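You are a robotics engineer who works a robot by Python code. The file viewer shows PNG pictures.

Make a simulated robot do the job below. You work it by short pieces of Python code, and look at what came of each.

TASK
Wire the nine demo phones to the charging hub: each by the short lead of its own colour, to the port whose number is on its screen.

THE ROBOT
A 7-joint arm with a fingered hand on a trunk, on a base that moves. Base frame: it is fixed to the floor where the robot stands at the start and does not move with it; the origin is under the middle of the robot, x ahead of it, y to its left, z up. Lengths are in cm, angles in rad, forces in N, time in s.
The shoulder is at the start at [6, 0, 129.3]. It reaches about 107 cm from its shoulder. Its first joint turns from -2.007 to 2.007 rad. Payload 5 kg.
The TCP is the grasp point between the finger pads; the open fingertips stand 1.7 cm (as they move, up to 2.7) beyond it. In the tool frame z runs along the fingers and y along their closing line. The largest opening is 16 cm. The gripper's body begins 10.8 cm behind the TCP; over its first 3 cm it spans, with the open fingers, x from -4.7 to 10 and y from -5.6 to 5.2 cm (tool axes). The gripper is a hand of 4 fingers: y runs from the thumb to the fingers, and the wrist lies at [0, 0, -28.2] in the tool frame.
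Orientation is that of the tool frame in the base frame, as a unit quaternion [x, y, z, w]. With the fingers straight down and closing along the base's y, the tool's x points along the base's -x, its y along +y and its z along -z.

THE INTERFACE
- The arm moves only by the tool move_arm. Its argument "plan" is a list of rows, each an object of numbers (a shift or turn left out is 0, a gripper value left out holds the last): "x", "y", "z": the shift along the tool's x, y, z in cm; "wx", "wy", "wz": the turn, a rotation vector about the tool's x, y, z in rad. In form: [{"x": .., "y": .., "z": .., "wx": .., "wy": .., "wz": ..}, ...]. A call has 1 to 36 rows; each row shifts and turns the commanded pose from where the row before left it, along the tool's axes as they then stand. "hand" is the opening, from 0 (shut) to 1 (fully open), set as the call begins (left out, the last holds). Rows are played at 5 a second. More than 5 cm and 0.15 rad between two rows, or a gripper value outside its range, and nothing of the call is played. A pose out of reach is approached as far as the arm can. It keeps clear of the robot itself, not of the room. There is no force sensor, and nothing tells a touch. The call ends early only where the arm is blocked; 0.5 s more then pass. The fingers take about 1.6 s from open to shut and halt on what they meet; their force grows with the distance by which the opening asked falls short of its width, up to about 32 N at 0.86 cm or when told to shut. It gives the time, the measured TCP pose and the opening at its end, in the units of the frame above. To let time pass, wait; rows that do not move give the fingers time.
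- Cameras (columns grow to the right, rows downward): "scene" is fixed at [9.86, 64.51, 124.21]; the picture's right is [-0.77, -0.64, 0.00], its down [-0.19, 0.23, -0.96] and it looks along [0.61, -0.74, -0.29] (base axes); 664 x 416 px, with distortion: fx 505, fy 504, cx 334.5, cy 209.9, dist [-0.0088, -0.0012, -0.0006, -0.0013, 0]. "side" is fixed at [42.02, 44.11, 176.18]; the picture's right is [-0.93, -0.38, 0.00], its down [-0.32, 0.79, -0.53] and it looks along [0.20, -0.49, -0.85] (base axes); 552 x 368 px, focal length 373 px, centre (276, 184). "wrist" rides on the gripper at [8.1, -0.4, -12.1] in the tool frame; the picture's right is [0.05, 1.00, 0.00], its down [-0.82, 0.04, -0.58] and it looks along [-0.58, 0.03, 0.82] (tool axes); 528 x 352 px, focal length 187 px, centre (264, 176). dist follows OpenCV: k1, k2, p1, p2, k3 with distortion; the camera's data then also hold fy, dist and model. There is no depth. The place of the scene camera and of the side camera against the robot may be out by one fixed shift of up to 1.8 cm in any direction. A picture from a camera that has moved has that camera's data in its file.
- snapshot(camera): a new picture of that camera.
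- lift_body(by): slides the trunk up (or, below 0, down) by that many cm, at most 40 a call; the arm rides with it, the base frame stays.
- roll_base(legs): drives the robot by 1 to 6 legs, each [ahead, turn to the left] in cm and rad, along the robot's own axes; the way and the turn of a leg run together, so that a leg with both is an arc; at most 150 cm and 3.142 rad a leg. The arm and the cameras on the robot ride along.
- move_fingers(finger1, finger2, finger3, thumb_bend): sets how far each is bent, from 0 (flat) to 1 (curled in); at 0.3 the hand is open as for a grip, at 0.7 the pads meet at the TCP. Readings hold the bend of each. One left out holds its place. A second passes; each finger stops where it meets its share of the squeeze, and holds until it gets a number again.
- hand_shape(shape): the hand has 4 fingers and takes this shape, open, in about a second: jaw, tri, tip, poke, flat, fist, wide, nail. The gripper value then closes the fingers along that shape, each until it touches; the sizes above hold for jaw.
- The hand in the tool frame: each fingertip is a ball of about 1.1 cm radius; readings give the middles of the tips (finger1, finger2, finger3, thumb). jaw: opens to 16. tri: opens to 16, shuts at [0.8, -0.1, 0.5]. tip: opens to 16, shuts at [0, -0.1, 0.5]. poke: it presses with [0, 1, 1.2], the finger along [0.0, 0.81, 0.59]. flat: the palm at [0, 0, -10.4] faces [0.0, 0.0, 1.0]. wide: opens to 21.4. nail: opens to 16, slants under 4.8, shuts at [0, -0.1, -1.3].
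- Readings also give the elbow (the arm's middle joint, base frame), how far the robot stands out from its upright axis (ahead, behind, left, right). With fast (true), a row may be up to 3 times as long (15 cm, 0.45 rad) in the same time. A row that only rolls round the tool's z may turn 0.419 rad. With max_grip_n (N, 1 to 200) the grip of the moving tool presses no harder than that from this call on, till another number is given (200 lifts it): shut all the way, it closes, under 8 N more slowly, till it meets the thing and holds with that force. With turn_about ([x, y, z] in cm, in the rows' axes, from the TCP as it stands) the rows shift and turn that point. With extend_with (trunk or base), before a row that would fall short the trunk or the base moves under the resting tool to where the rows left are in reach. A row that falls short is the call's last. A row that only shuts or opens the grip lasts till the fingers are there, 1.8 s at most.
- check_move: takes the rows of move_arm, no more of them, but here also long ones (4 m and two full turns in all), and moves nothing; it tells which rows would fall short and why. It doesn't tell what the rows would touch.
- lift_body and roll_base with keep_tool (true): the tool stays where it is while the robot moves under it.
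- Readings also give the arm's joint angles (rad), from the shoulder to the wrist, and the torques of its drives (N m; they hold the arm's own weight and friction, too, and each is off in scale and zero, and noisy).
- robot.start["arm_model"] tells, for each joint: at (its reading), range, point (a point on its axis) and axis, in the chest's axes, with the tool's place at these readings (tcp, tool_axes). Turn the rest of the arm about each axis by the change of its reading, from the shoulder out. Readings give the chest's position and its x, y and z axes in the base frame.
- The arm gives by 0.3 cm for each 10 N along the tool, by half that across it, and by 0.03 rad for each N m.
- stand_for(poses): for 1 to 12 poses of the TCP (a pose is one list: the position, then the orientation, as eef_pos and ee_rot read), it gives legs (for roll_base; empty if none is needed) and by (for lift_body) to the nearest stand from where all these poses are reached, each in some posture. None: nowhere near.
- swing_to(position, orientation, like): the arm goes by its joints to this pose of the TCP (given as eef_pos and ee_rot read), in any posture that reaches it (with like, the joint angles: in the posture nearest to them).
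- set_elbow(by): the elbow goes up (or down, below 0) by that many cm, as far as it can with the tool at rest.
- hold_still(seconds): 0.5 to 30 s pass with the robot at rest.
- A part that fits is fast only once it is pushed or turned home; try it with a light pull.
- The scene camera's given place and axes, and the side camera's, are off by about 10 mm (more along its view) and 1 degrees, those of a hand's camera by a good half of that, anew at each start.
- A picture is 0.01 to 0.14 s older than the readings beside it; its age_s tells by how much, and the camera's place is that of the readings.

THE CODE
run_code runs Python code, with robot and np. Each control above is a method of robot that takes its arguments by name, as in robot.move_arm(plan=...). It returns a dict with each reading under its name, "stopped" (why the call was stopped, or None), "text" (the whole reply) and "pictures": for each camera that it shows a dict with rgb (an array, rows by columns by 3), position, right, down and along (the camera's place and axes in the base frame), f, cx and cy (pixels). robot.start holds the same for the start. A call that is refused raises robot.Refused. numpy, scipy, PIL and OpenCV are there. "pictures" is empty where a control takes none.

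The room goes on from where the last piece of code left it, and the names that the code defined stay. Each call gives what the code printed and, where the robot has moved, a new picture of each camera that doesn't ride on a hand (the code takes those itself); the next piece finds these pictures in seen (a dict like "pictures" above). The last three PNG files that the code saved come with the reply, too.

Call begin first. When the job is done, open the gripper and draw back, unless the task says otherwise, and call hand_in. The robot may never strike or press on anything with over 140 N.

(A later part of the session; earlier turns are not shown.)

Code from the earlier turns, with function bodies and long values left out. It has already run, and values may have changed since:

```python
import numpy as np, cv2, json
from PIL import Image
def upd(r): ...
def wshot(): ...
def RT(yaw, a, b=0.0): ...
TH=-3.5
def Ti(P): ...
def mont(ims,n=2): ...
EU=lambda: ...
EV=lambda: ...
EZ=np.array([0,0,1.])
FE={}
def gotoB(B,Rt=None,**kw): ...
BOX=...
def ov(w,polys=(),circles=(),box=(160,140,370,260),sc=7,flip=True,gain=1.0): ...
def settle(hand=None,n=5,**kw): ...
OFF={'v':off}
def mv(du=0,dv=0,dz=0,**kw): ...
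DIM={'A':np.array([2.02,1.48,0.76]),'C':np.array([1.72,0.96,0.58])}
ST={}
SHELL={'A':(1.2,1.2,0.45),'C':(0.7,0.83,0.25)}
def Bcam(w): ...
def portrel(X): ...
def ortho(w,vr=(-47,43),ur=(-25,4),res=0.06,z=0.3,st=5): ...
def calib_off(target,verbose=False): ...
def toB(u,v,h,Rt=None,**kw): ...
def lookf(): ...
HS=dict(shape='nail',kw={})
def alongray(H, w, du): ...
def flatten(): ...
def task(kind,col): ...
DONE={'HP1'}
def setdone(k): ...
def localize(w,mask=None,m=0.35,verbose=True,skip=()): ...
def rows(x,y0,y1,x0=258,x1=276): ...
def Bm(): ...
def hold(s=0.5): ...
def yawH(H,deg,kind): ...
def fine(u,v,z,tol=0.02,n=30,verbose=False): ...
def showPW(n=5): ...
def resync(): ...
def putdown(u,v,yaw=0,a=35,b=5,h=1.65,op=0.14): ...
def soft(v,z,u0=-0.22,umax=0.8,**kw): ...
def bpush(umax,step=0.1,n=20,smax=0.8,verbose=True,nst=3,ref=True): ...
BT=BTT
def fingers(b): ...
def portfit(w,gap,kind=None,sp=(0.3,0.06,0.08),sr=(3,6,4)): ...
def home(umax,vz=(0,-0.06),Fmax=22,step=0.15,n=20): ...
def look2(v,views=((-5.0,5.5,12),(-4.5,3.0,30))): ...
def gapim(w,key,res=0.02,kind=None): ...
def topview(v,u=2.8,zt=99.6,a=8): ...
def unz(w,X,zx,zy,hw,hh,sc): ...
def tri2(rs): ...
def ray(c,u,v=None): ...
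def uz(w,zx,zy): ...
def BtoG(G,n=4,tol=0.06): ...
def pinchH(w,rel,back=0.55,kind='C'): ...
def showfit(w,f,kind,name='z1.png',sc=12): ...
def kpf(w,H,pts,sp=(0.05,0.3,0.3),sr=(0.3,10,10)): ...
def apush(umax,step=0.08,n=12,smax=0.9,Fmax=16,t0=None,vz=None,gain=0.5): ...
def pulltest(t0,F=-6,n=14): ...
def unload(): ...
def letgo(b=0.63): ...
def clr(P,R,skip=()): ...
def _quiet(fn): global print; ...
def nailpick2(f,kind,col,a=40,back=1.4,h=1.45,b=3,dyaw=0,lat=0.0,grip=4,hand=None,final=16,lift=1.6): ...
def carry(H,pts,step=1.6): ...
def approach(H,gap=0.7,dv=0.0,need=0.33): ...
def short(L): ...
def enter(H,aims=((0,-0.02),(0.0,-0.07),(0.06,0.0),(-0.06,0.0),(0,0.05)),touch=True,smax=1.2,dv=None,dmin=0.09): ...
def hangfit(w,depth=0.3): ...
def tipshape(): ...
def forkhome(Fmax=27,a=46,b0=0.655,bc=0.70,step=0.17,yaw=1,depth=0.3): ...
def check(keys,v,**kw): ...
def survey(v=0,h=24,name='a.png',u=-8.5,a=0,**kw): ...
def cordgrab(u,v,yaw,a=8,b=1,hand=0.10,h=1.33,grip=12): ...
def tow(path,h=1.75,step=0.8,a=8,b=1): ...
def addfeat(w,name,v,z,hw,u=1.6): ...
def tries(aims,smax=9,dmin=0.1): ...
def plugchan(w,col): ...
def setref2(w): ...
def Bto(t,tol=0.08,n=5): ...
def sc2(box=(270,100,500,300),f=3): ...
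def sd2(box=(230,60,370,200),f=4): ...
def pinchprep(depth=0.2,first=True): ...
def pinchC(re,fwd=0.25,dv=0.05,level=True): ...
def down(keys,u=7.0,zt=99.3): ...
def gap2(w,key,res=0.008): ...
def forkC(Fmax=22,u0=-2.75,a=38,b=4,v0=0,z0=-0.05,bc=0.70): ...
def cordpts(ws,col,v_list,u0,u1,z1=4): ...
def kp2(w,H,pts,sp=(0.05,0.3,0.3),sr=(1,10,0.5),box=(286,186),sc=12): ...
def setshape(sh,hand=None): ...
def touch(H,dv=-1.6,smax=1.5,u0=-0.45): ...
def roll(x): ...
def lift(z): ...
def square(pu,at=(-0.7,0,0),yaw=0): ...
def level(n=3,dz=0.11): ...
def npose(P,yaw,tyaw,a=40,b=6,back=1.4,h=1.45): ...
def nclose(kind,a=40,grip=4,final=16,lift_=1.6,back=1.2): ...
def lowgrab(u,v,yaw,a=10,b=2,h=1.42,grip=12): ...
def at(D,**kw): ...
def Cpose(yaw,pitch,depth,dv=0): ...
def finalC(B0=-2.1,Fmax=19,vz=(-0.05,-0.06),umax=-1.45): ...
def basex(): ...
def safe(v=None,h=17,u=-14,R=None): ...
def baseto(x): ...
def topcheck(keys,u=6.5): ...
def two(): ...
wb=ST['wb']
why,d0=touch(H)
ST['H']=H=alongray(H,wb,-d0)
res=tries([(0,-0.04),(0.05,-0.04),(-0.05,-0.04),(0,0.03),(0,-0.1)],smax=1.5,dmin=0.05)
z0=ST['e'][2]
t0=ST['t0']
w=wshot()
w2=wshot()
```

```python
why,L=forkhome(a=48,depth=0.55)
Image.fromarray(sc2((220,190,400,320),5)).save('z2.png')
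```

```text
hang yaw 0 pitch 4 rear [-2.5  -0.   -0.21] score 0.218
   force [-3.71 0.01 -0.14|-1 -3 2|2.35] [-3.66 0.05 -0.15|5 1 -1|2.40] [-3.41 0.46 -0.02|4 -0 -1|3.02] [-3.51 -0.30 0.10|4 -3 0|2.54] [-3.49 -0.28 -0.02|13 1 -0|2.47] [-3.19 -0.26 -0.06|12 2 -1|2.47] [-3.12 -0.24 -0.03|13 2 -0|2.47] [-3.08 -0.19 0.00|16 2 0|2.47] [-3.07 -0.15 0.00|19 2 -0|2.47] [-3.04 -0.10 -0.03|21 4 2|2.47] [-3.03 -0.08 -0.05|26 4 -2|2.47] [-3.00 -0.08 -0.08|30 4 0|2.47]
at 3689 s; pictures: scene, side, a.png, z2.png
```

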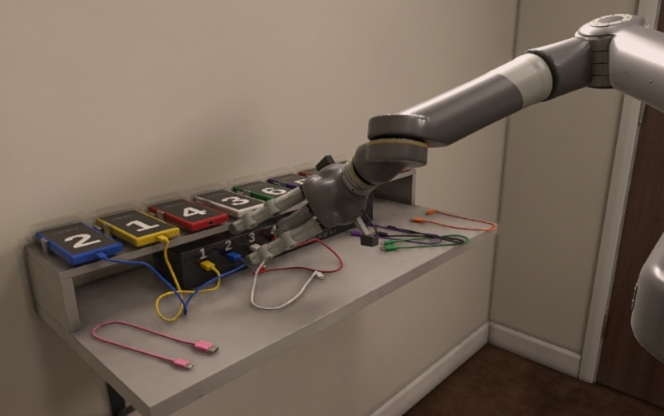

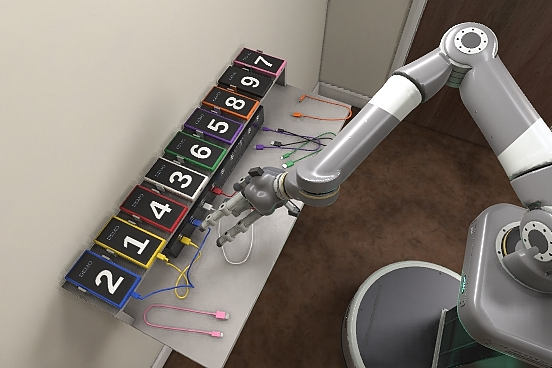

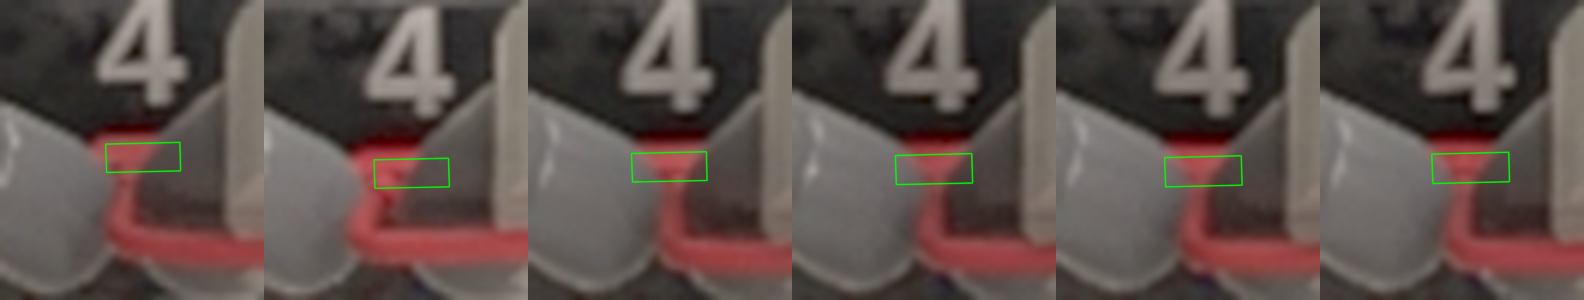

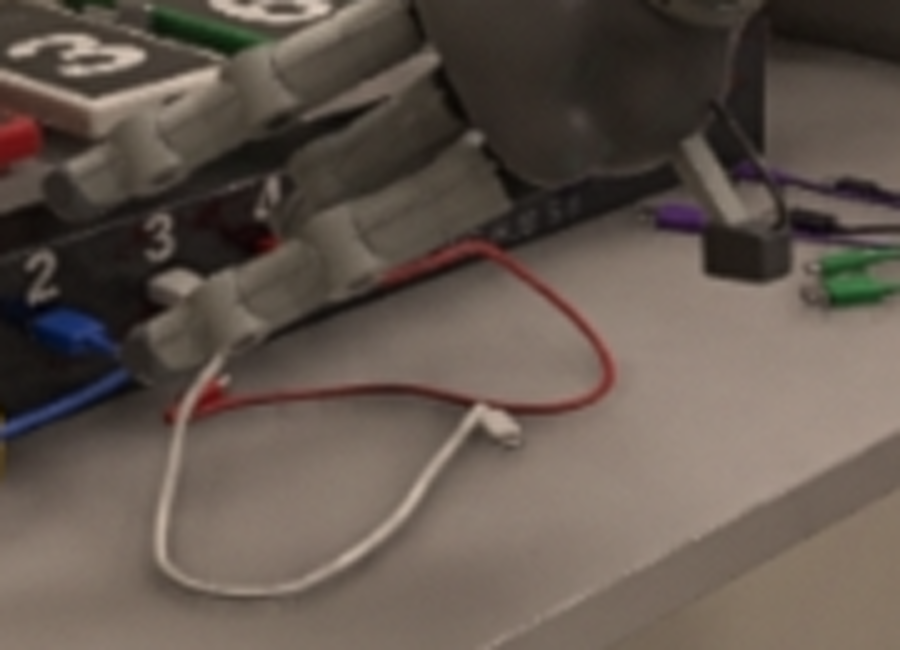

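```python
setdone('HP4');safe(h=17,u=-12,R=RT(TH,8))
check(['HP2','HP3','HP4'],6,u=-0.5)
w=survey(v=4,name='a.png')
Image.fromarray(sc2((200,190,400,320),5)).save('z2.png')
```

```text
at 3697 s; pictures: scene, side, z1.png, a.png, z2.png
```

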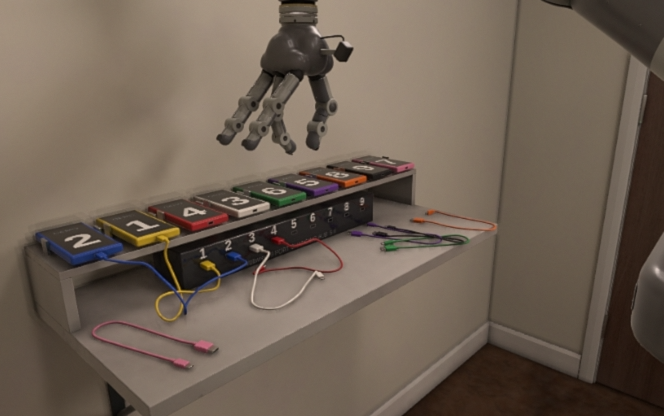

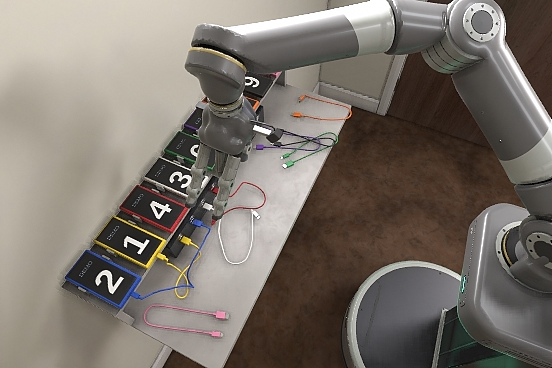

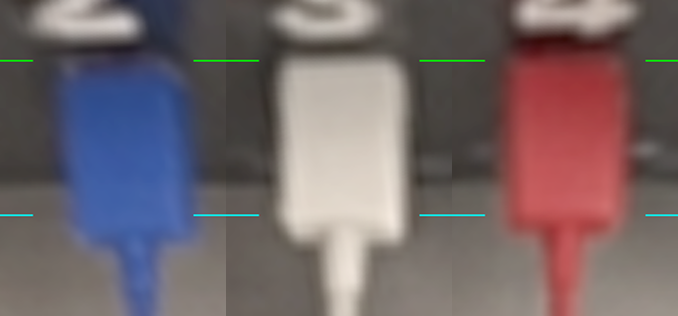

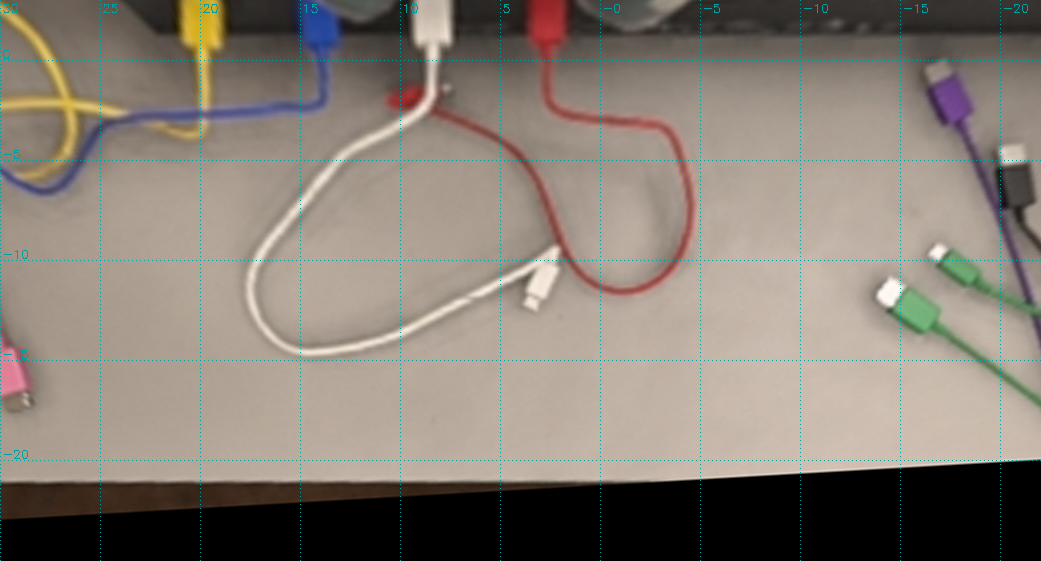

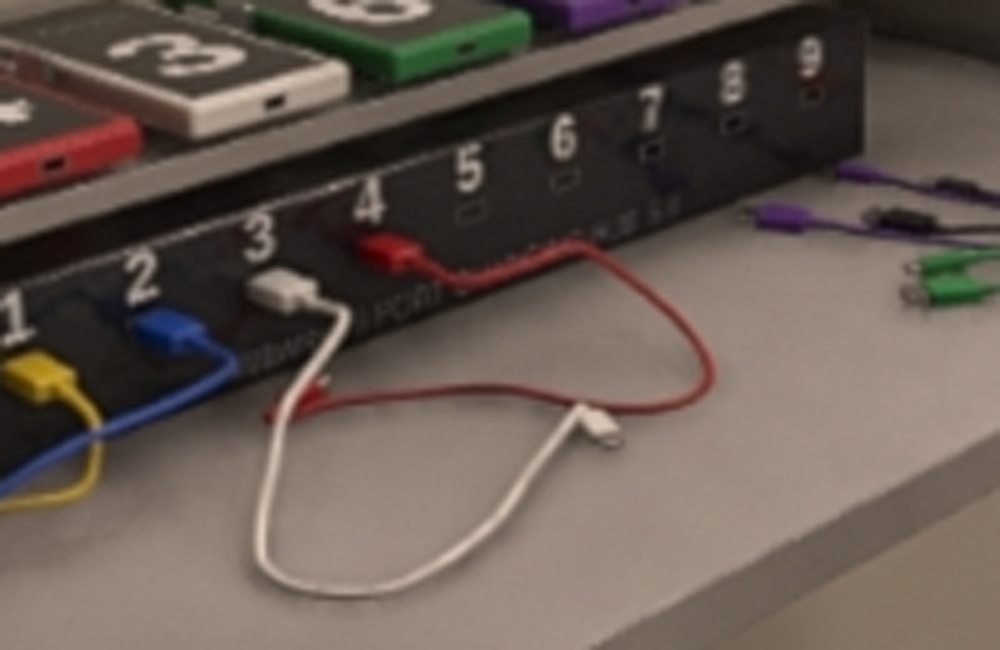

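```python
o=[]
for k in ['HP1','HP2','HP3','HP4']:
    v=Ti(FE[k]['X'])[1];w,n=topview(v+0.3,u=2.0,zt=100.0,a=6);o.append(gap2(w,k));print(k,n)
Image.fromarray(np.hstack(o)).save('z1.png')
```

```text
HP1 2
HP2 1
HP3 1
HP4 0
at 3704 s; pictures: scene, side, z1.png
```

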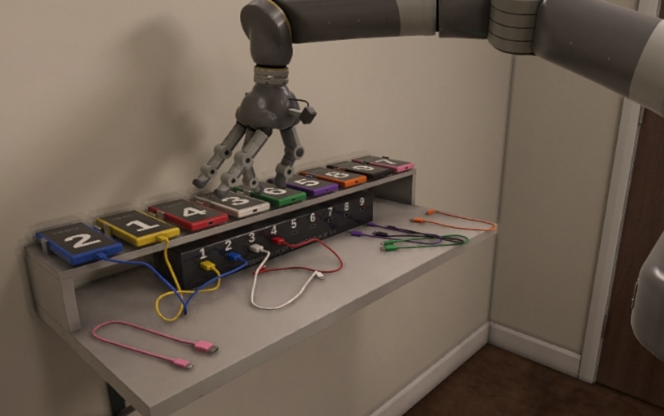

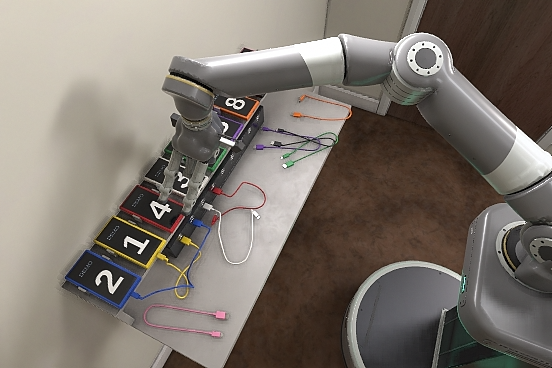

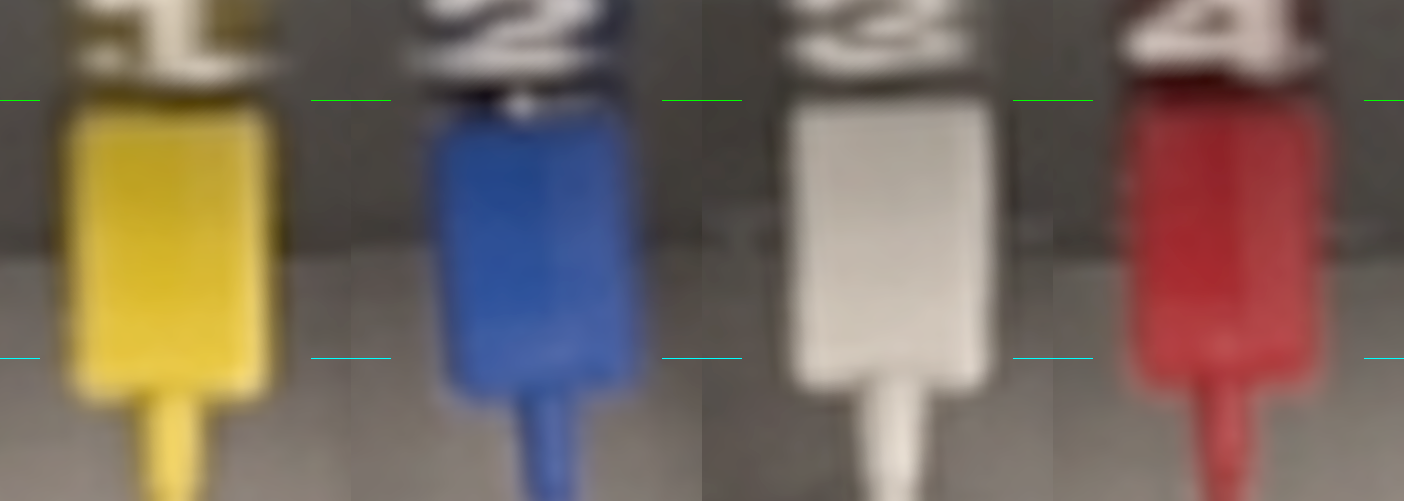

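```python
DONE.discard('HP2');BOX.pop('plug HP2',None);task('A','blue')
safe(v=13,h=16,u=-13,R=RT(TH+1,48,4))
tipshape();R_=RT(TH+1,48,4)
for du in (-2.9,-3.6): print(clr(ST['port']+du*EU()-R_.apply(BT),R_))
print(HS,BT)
gotoB(ST['port']+(-7)*EU()+4.5*EZ,R_,step=1.5,pad=1);hold();w=calib_off(None)
Image.fromarray(ov(w,box=(150,80,380,240),sc=4,gain=1.4)).save('a.png')
Image.fromarray(sc2((140,190,340,330),5)).save('z2.png')
```

```text
{'plug HP1/f2': 0.81, 'plug Pyellow/f3': 0.41, 'plug HP3/thumb': 1.05}
{'plug HP1/f2': 1.26, 'plug Pyellow/f3': 0.82, 'plug HP3/thumb': 1.44}
{'shape': 'tip', 'kw': {}} [ 0.   -0.05  0.5 ]
at 3712 s; pictures: scene, side, a.png, z2.png
```

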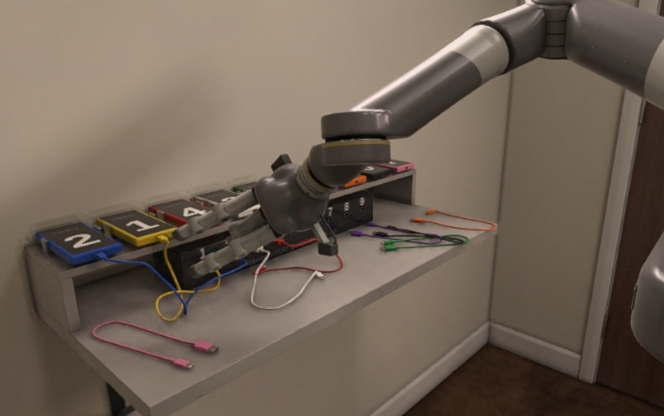

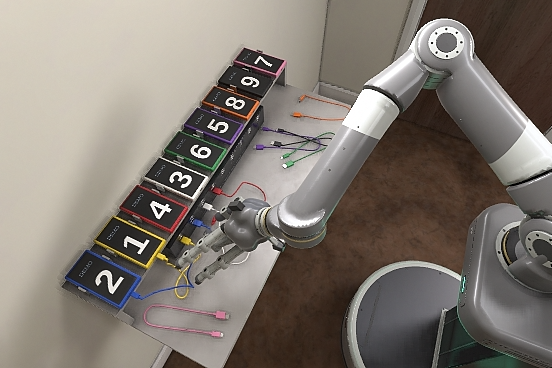

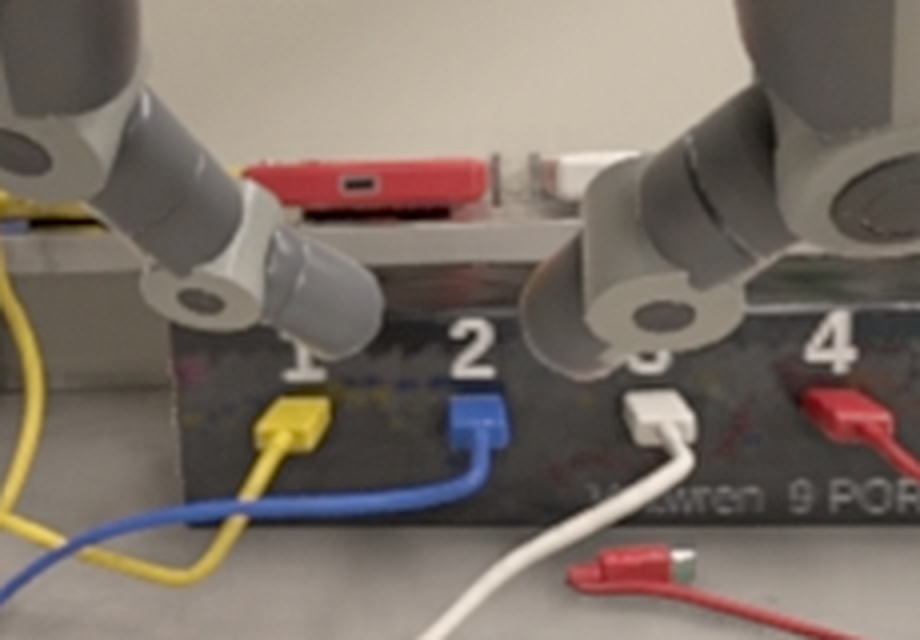

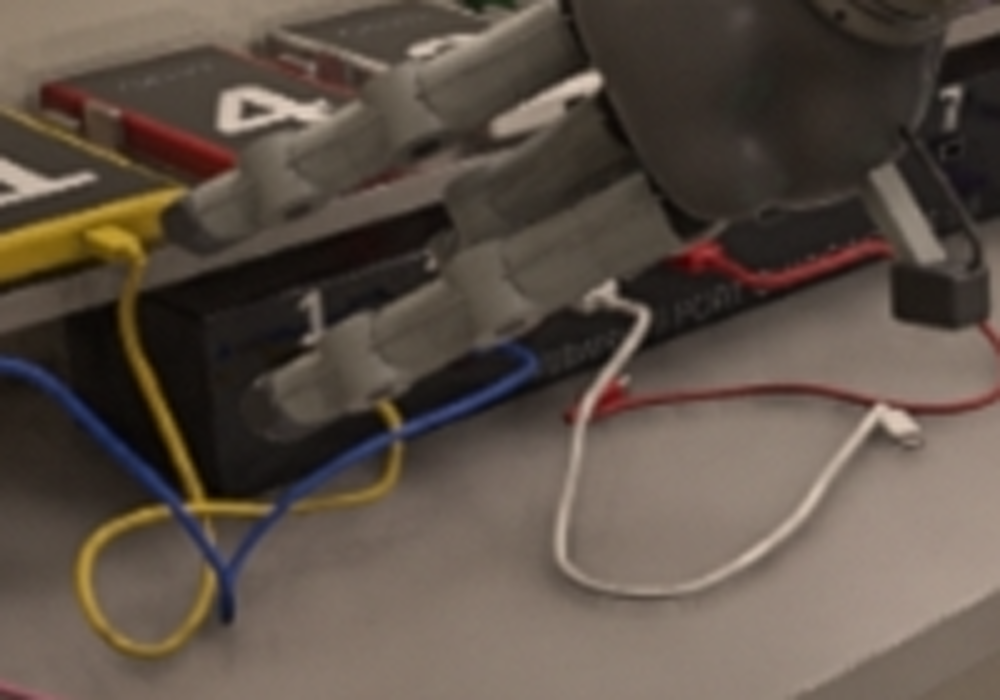

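```python
def forkhome(Fmax=27,a=46,b0=0.655,bc=0.70,step=0.17,yaw=1,depth=0.3,b=4,up=1.9,go=True):
    kind=ST['kind'];Lb=DIM[kind][0]+0.08;R_=RT(TH+yaw,a,b);u0=-Lb-SHELL[kind][0]+depth
    upd(robot.move_arm(plan=[{}],max_grip_n=200));fingers(b0);tipshape()
    gotoB(ST['port']+(u0-1.6)*EU()+up*EZ-OFF['v'],R_,step=1.2,pad=1);hold();w=calib_off(None);localize(w,skip=ST['skip'],verbose=False);P,Rq,re=hangfit(w,depth);ST['whang']=(w,P,Rq)
    if ST.get('needhang',True) and abs(re[1])>0.75: raise RuntimeError('odd hang')
    t=re+Rq.apply([-0.9,0,0])@np.stack([EU(),EV(),EZ],1);t[0]=re[0]-1.35
    for i in range(4):
        d=t-portrel(Bcam(w))
        if np.abs(d[1:]).max()<0.08 and abs(d[0])<0.2: break
        mv(*(d*(1 if np.abs(d).max()>0.25 else 0.7)),step=1,pad=1,check=False);w=wshot();k=localize(w,skip=ST['skip'],verbose=False)
    fingers(0.685);mv(0.1,-t[1]*0.9,-t[2]*0.6,step=0.15,check=False);r=fingers(bc);why,L=home(-Lb-0.45,vz=(0,-0.03),Fmax=Fmax,step=step)
    mv(-0.9,0,0,check=False,step=0.45);letgo();return why,L
R_=RT(TH+6,48,0)
for du in (-2.9,-3.6): print(clr(ST['port']+du*EU()-R_.apply(BT),R_))
gotoB(ST['port']+(-7)*EU()+2.5*EZ-OFF['v'],R_,step=1.2,pad=1)
why,L=forkhome(a=48,depth=0.8,b=0,yaw=6,up=1.3,Fmax=24)
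Image.fromarray(sc2((120,190,320,330),5)).save('z2.png')
```

```text
{'plug HP1/f2': 0.92, 'plug HP3/thumb': 0.98}
{'plug HP1/f2': 1.4, 'plug HP3/thumb': 1.34}
  hang yaw 5 pitch 2 rear [-2.25 -0.27 -0.11] score 0.158
   force [-3.60 -0.04 0.02|5 0 -1|2.47] [-3.44 0.02 0.02|4 0 -1|2.39] [-3.25 0.17 -0.09|8 1 -0|2.32] [-3.28 -0.08 0.08|10 2 -2|2.46] [-3.04 0.01 -0.16|15 4 -1|2.45] [-2.94 -0.17 0.09|8 -2 2|2.67] [-2.96 -0.07 0.05|15 1 -2|2.66] [-2.91 -0.06 0.04|20 3 -3|2.66] [-2.88 0.00 -0.05|20 3 -1|2.74] [-2.83 -0.07 -0.07|25 3 -2|2.62]
at 3731 s; pictures: scene, side, a.png, z2.png
```

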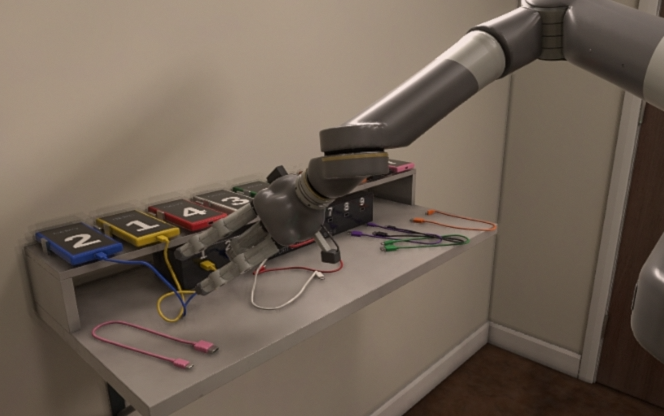

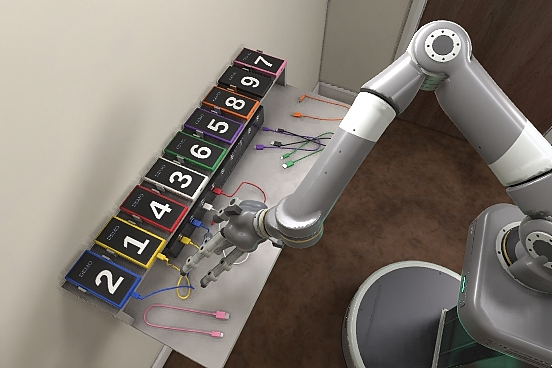

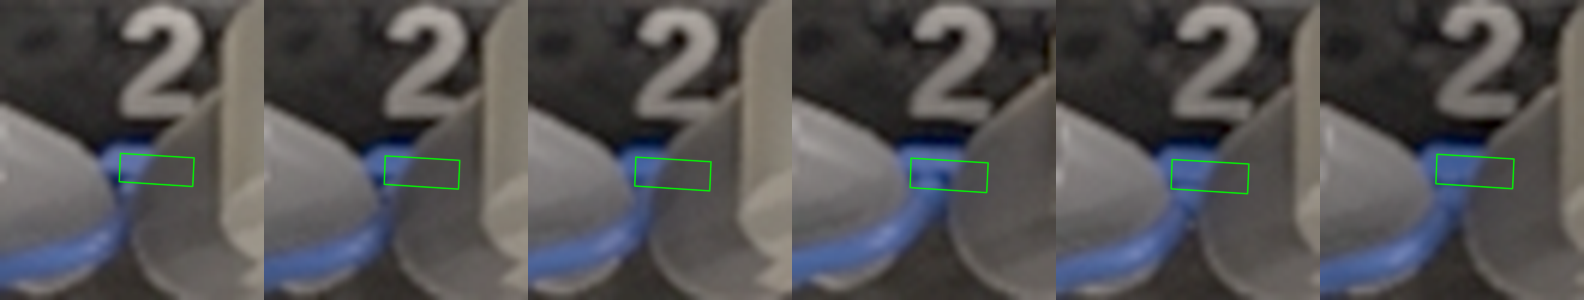

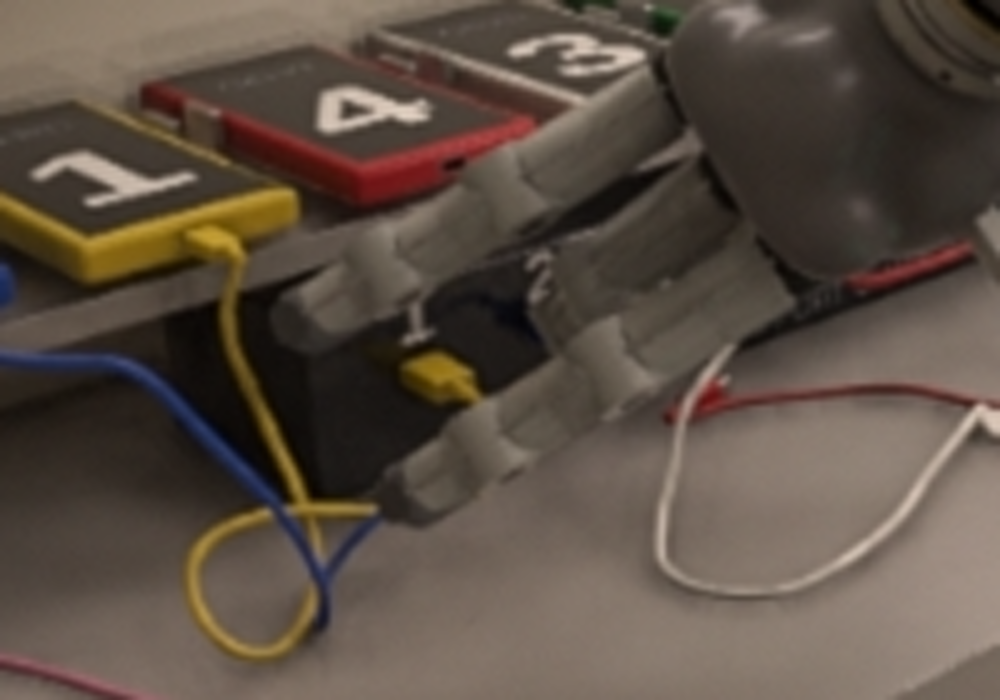

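```python
setdone('HP2');mv(-4,0,2,step=1.2);safe(h=17,u=-13);safe(h=17,u=-12,R=RT(TH,6))
o=[]
for k in ['HP1','HP2','HP3']:
    v=Ti(FE[k]['X'])[1];w,n=topview(v+0.3,u=2.0,zt=100.0,a=6);o.append(gap2(w,k))
Image.fromarray(np.hstack(o)).save('z1.png')
safe(v=3,h=18,u=-11,R=RT(TH,0));upd(robot.move_arm(plan=[{}],max_grip_n=32));setshape('nail',0.09);flatten()
w=survey(v=4,h=19,u=-7,name='a.png',vr=(-14,22),res=0.035,st=2)
```

```text
idle [3.04, 12.68, -1.67] [-2.98, 12.49, -1.56]
at 3754 s; pictures: scene, side, z1.png, a.png
```

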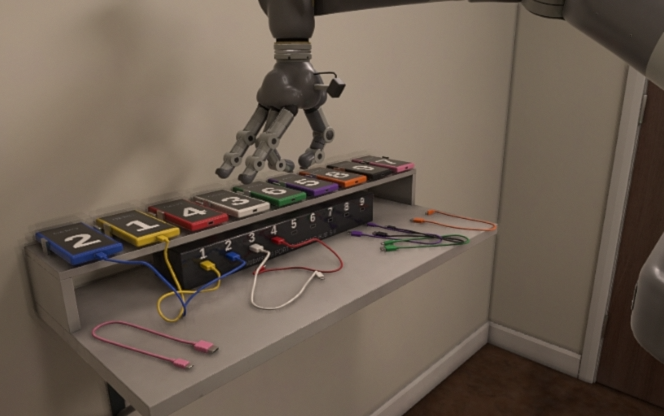

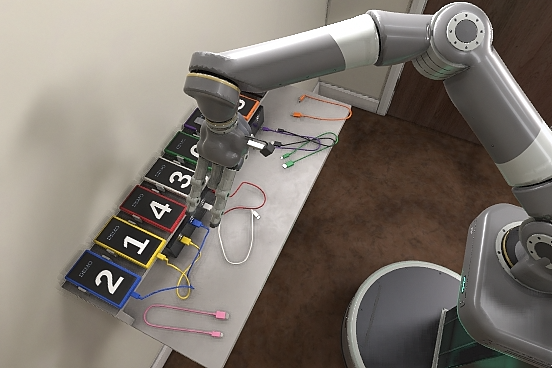

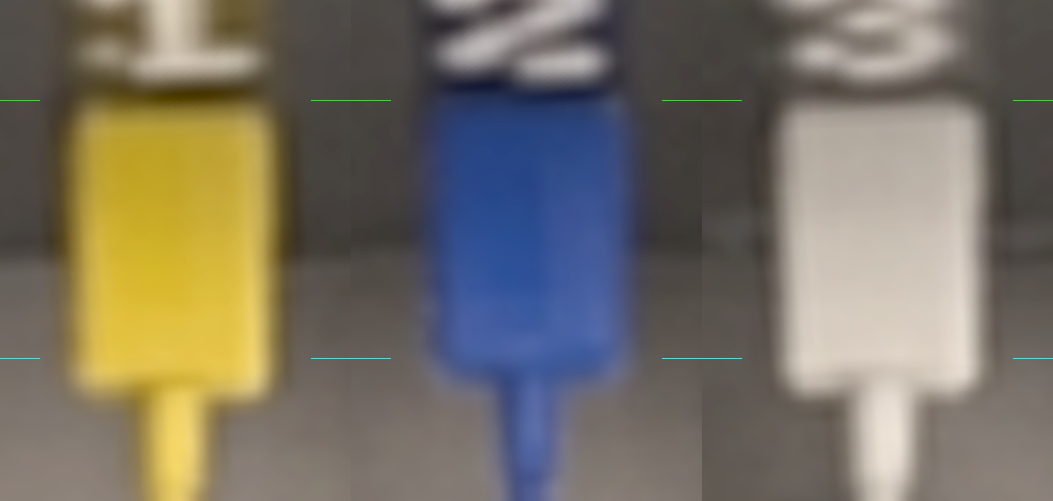

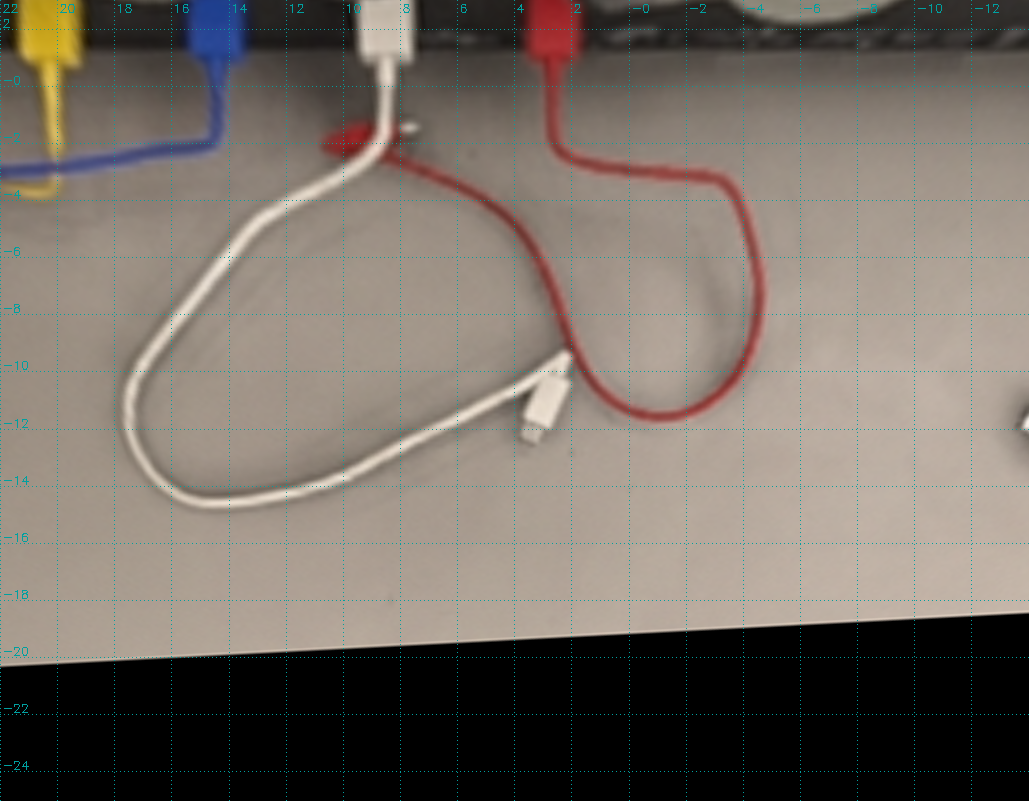

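```python
task('C','red')
toB(-10,2.5,12,RT(TH+15,10,5),step=2.5);toB(-9.0,2.0,5.0,step=1.5,pad=1);hold();w=calib_off(None)
Image.fromarray(ov(w,box=(150,70,380,240),sc=4,gain=1.4)).save('a.png')
Image.fromarray(ortho(w,vr=(-8,12),ur=(-14,2),res=0.025,st=2,z=0.15)).save('z1.png')
Image.fromarray(sc2((200,190,400,320),5)).save('z2.png')
```

```text
at 3757 s; pictures: scene, side, a.png, z1.png, z2.png
```

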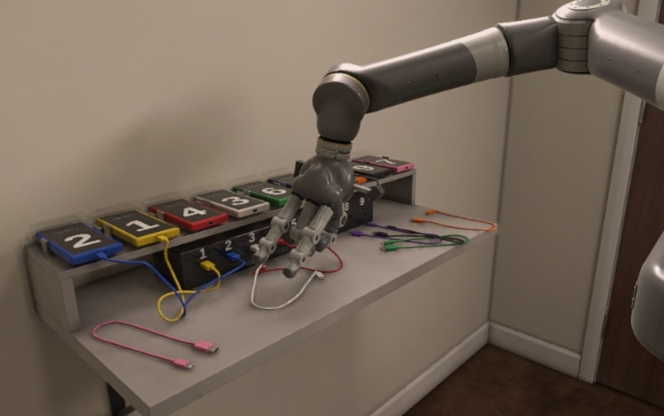

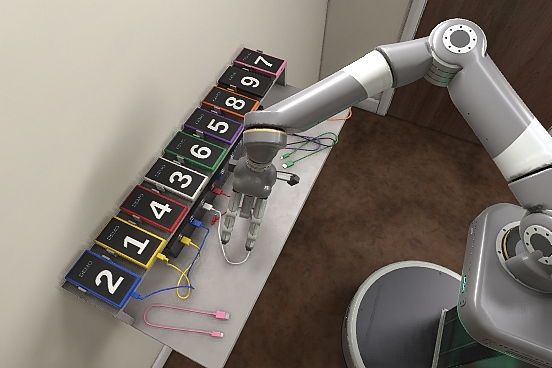

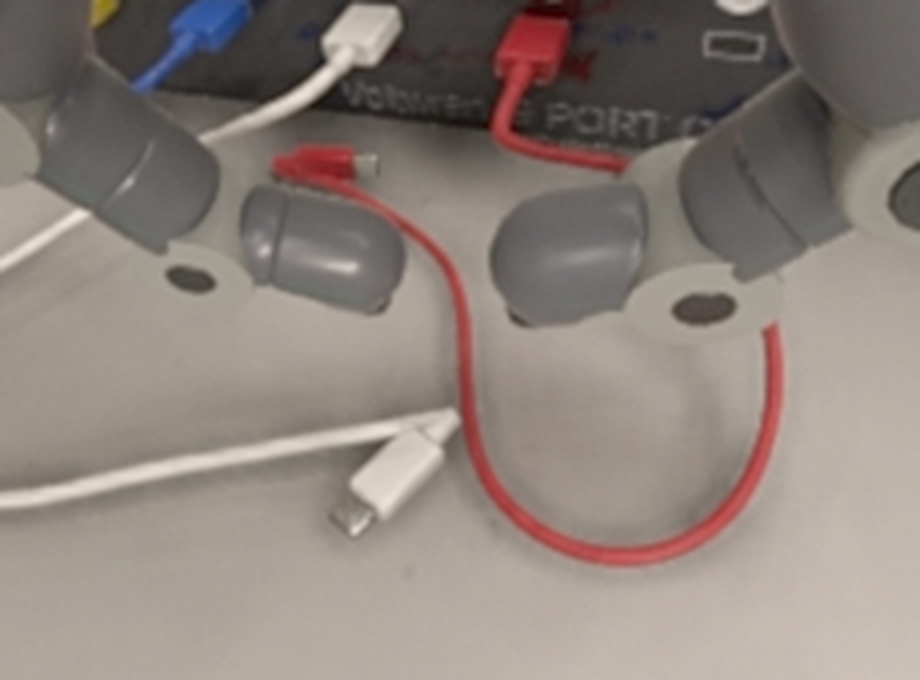

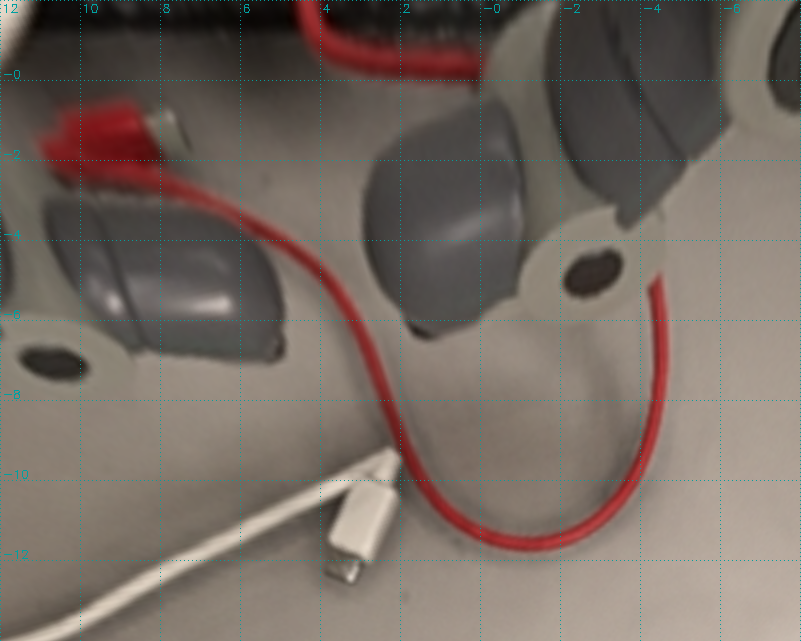

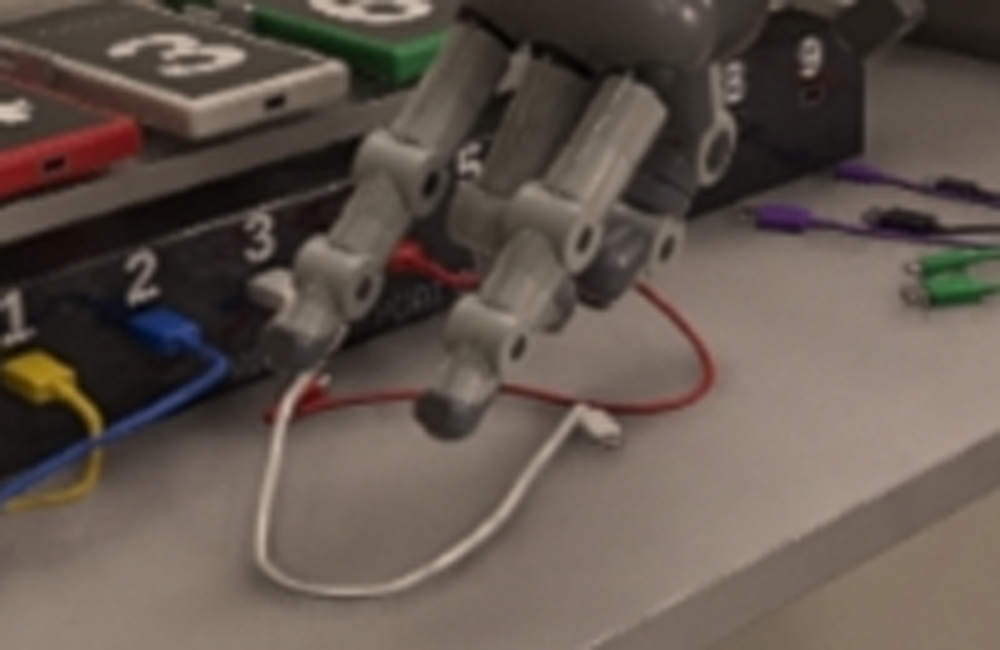

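```python
ws=cordgrab(-7.0,2.65,17,a=10,b=4,hand=0.075,h=1.36,grip=14)
s=[];o=[]
toB(-7.3,2.0,2.8,step=0.6,pad=1);s.append(sc2((220,210,380,320),4));o.append(wshot())
toB(-11,0.5,3.2,step=0.7,pad=1);s.append(sc2((220,210,380,320),4));o.append(wshot())
toB(-15,0,4,step=0.7,pad=1);s.append(sc2((220,210,380,320),4));o.append(wshot())
Image.fromarray(mont([ov(x,box=(190,90,370,240),sc=2,gain=1.3) for x in [ws[1],ws[2]]+o],3)).save('a.png')
Image.fromarray(mont(s,2)).save('z2.png')
```

```text
idle [3.0, 12.59, -1.61] [-2.97, 12.55, -1.56]
  grab h 1.26 Fz -1 gap 0.14
at 3779 s; pictures: scene, side, a.png, z2.png
```

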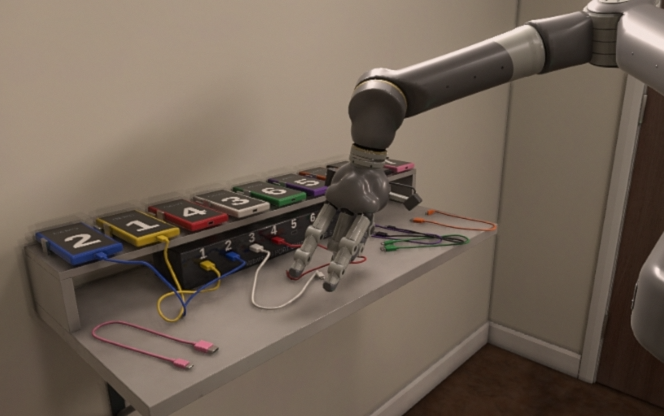

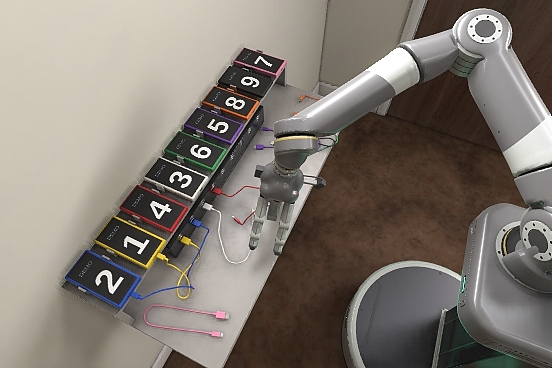

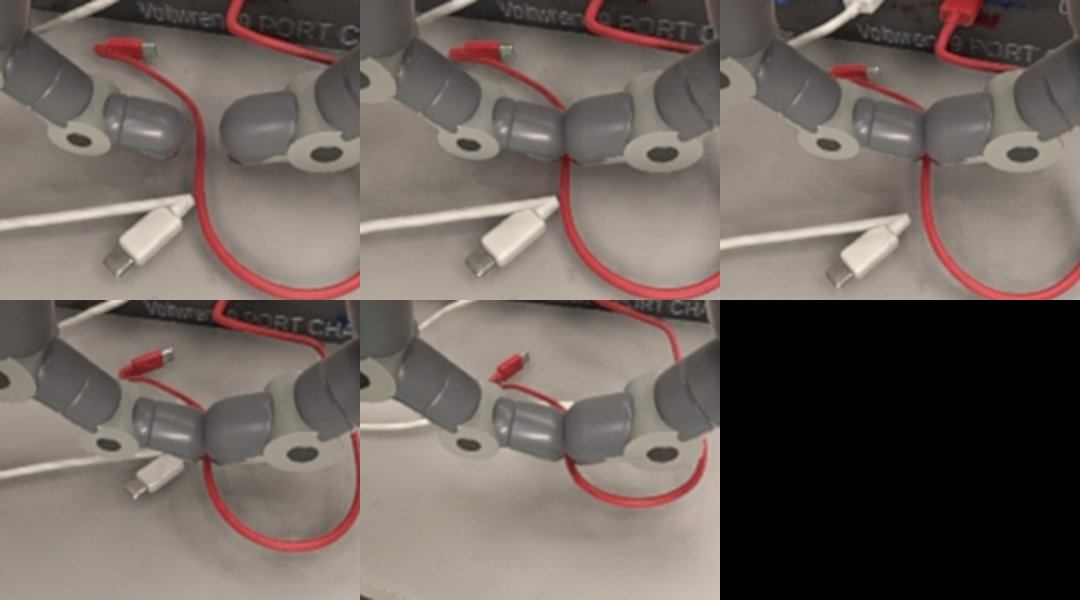

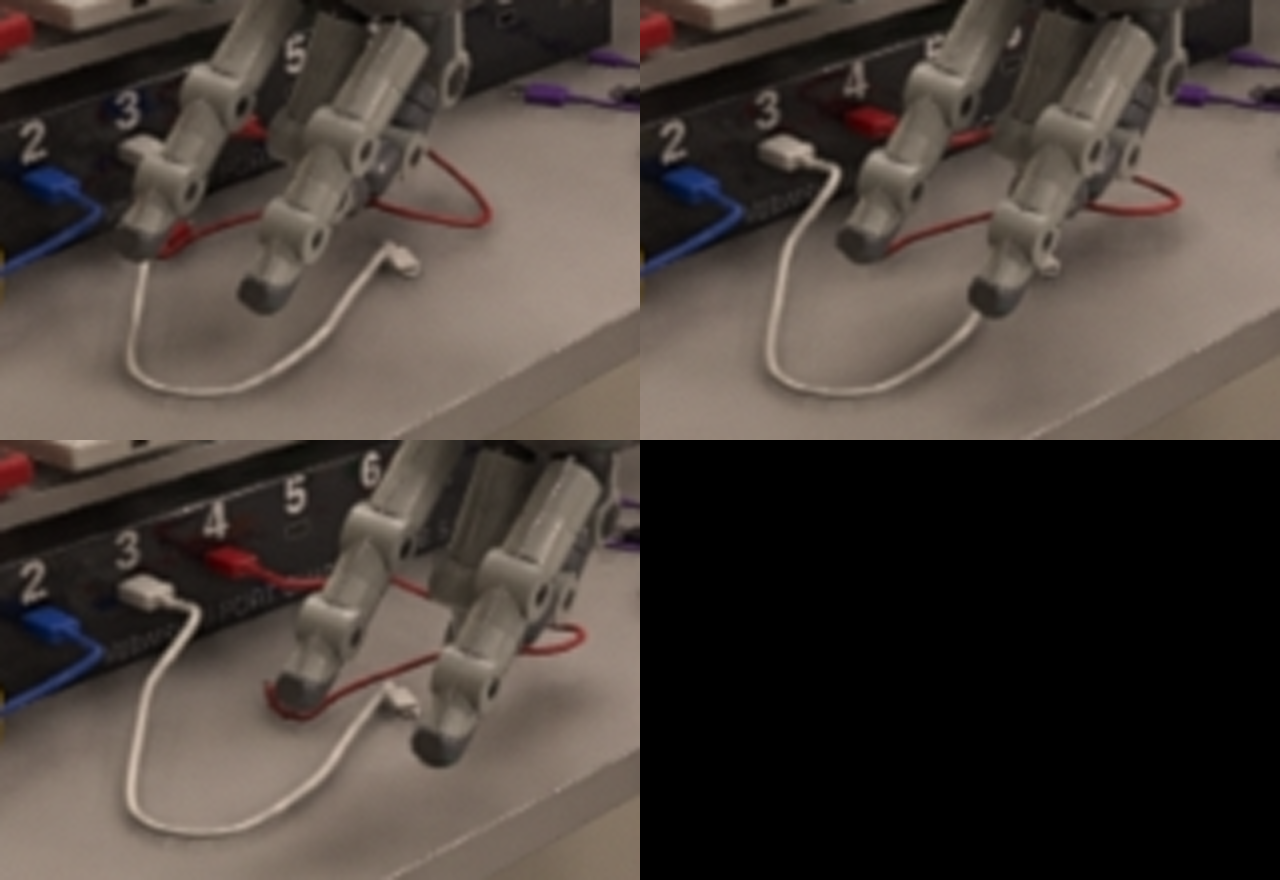

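```python
s=[];o=[]
for u,v,h,y in [(-14,0,10,17),(-16,2,11,55),(-17,3,10.5,65)]:
    toB(u,v,h,RT(TH+y,10,4),step=1,rstep=0.1,pad=1);s.append(sc2((220,190,400,330),3));o.append(wshot())
s.append(sd2((180,140,360,280),3))
Image.fromarray(mont([ov(x,box=(190,70,370,240),sc=2,gain=1.3) for x in o],3)).save('a.png')
Image.fromarray(mont(s,2)).save('z2.png')
```

```text
at 3784 s; pictures: scene, side, a.png, z2.png
```

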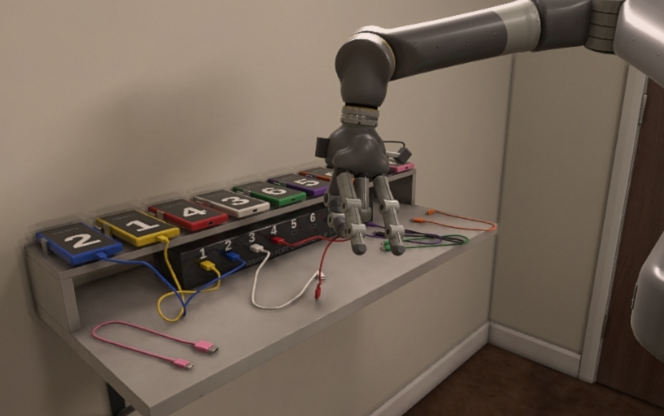

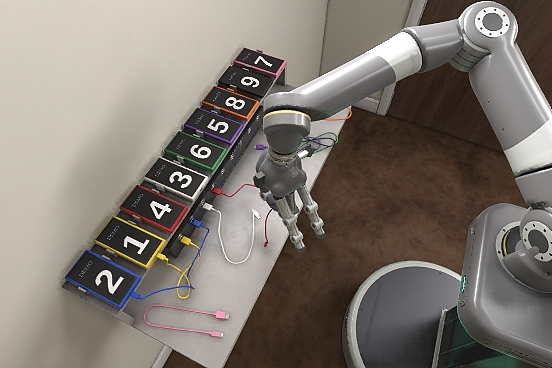

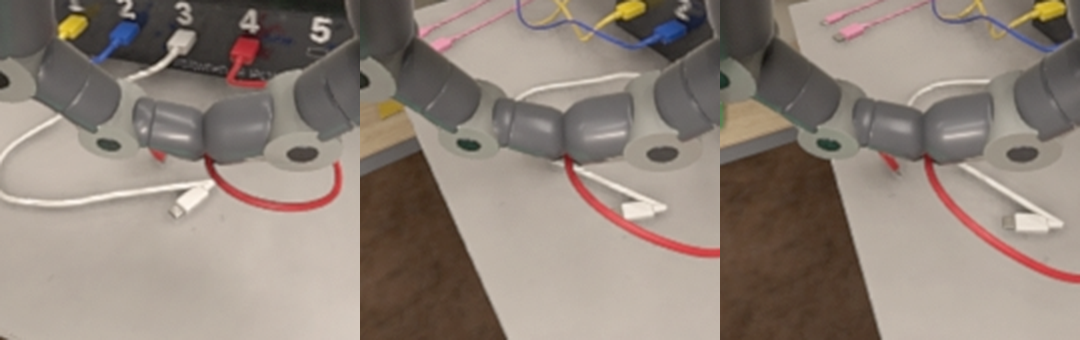

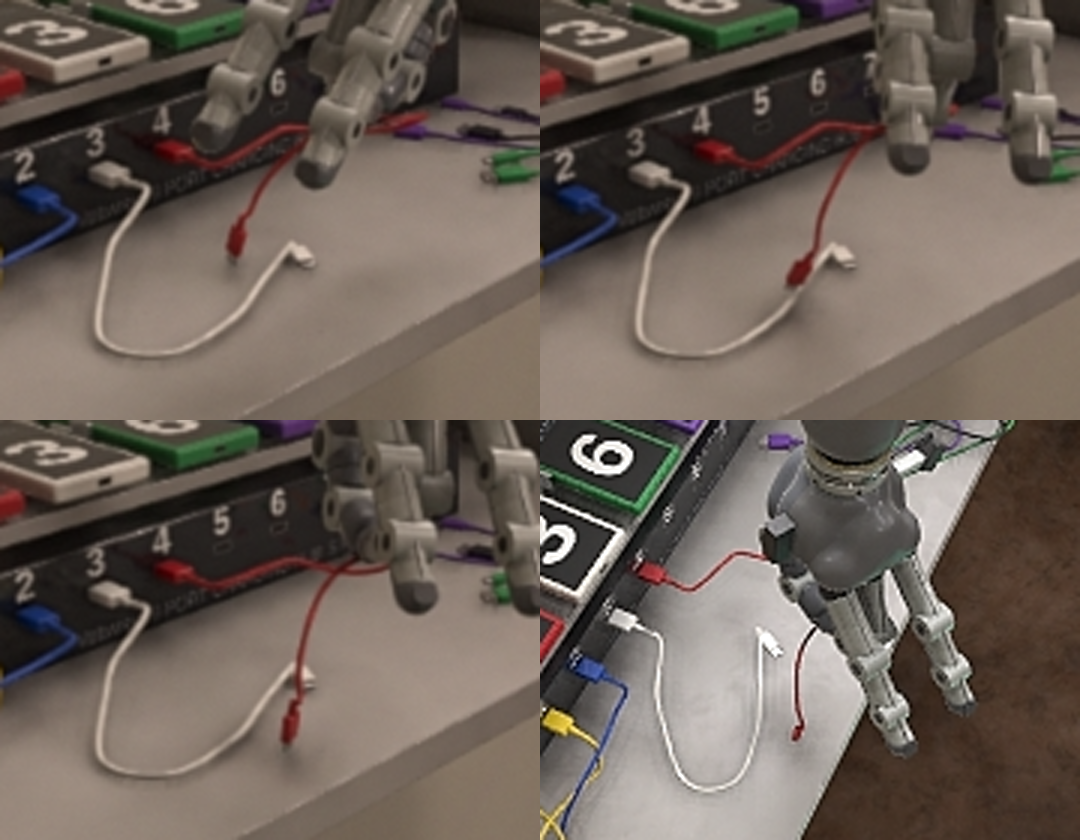

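```python
s=[];o=[]
for u,v,h,y in [(-17.5,1,8.5,62),(-17.7,-1.5,6,60),(-17.7,-3.5,3.5,60),(-17.7,-3.8,1.9,60)]:
    toB(u,v,h,RT(TH+y,10,4),step=0.6,rstep=0.1,pad=1);s.append(sc2((240,210,420,330),3));o.append(wshot())
Image.fromarray(mont([ov(x,box=(200,120,350,250),sc=2,gain=1.3) for x in o],4)).save('a.png')
Image.fromarray(mont(s,2)).save('z2.png')
```

```text
at 3791 s; pictures: scene, side, a.png, z2.png
```

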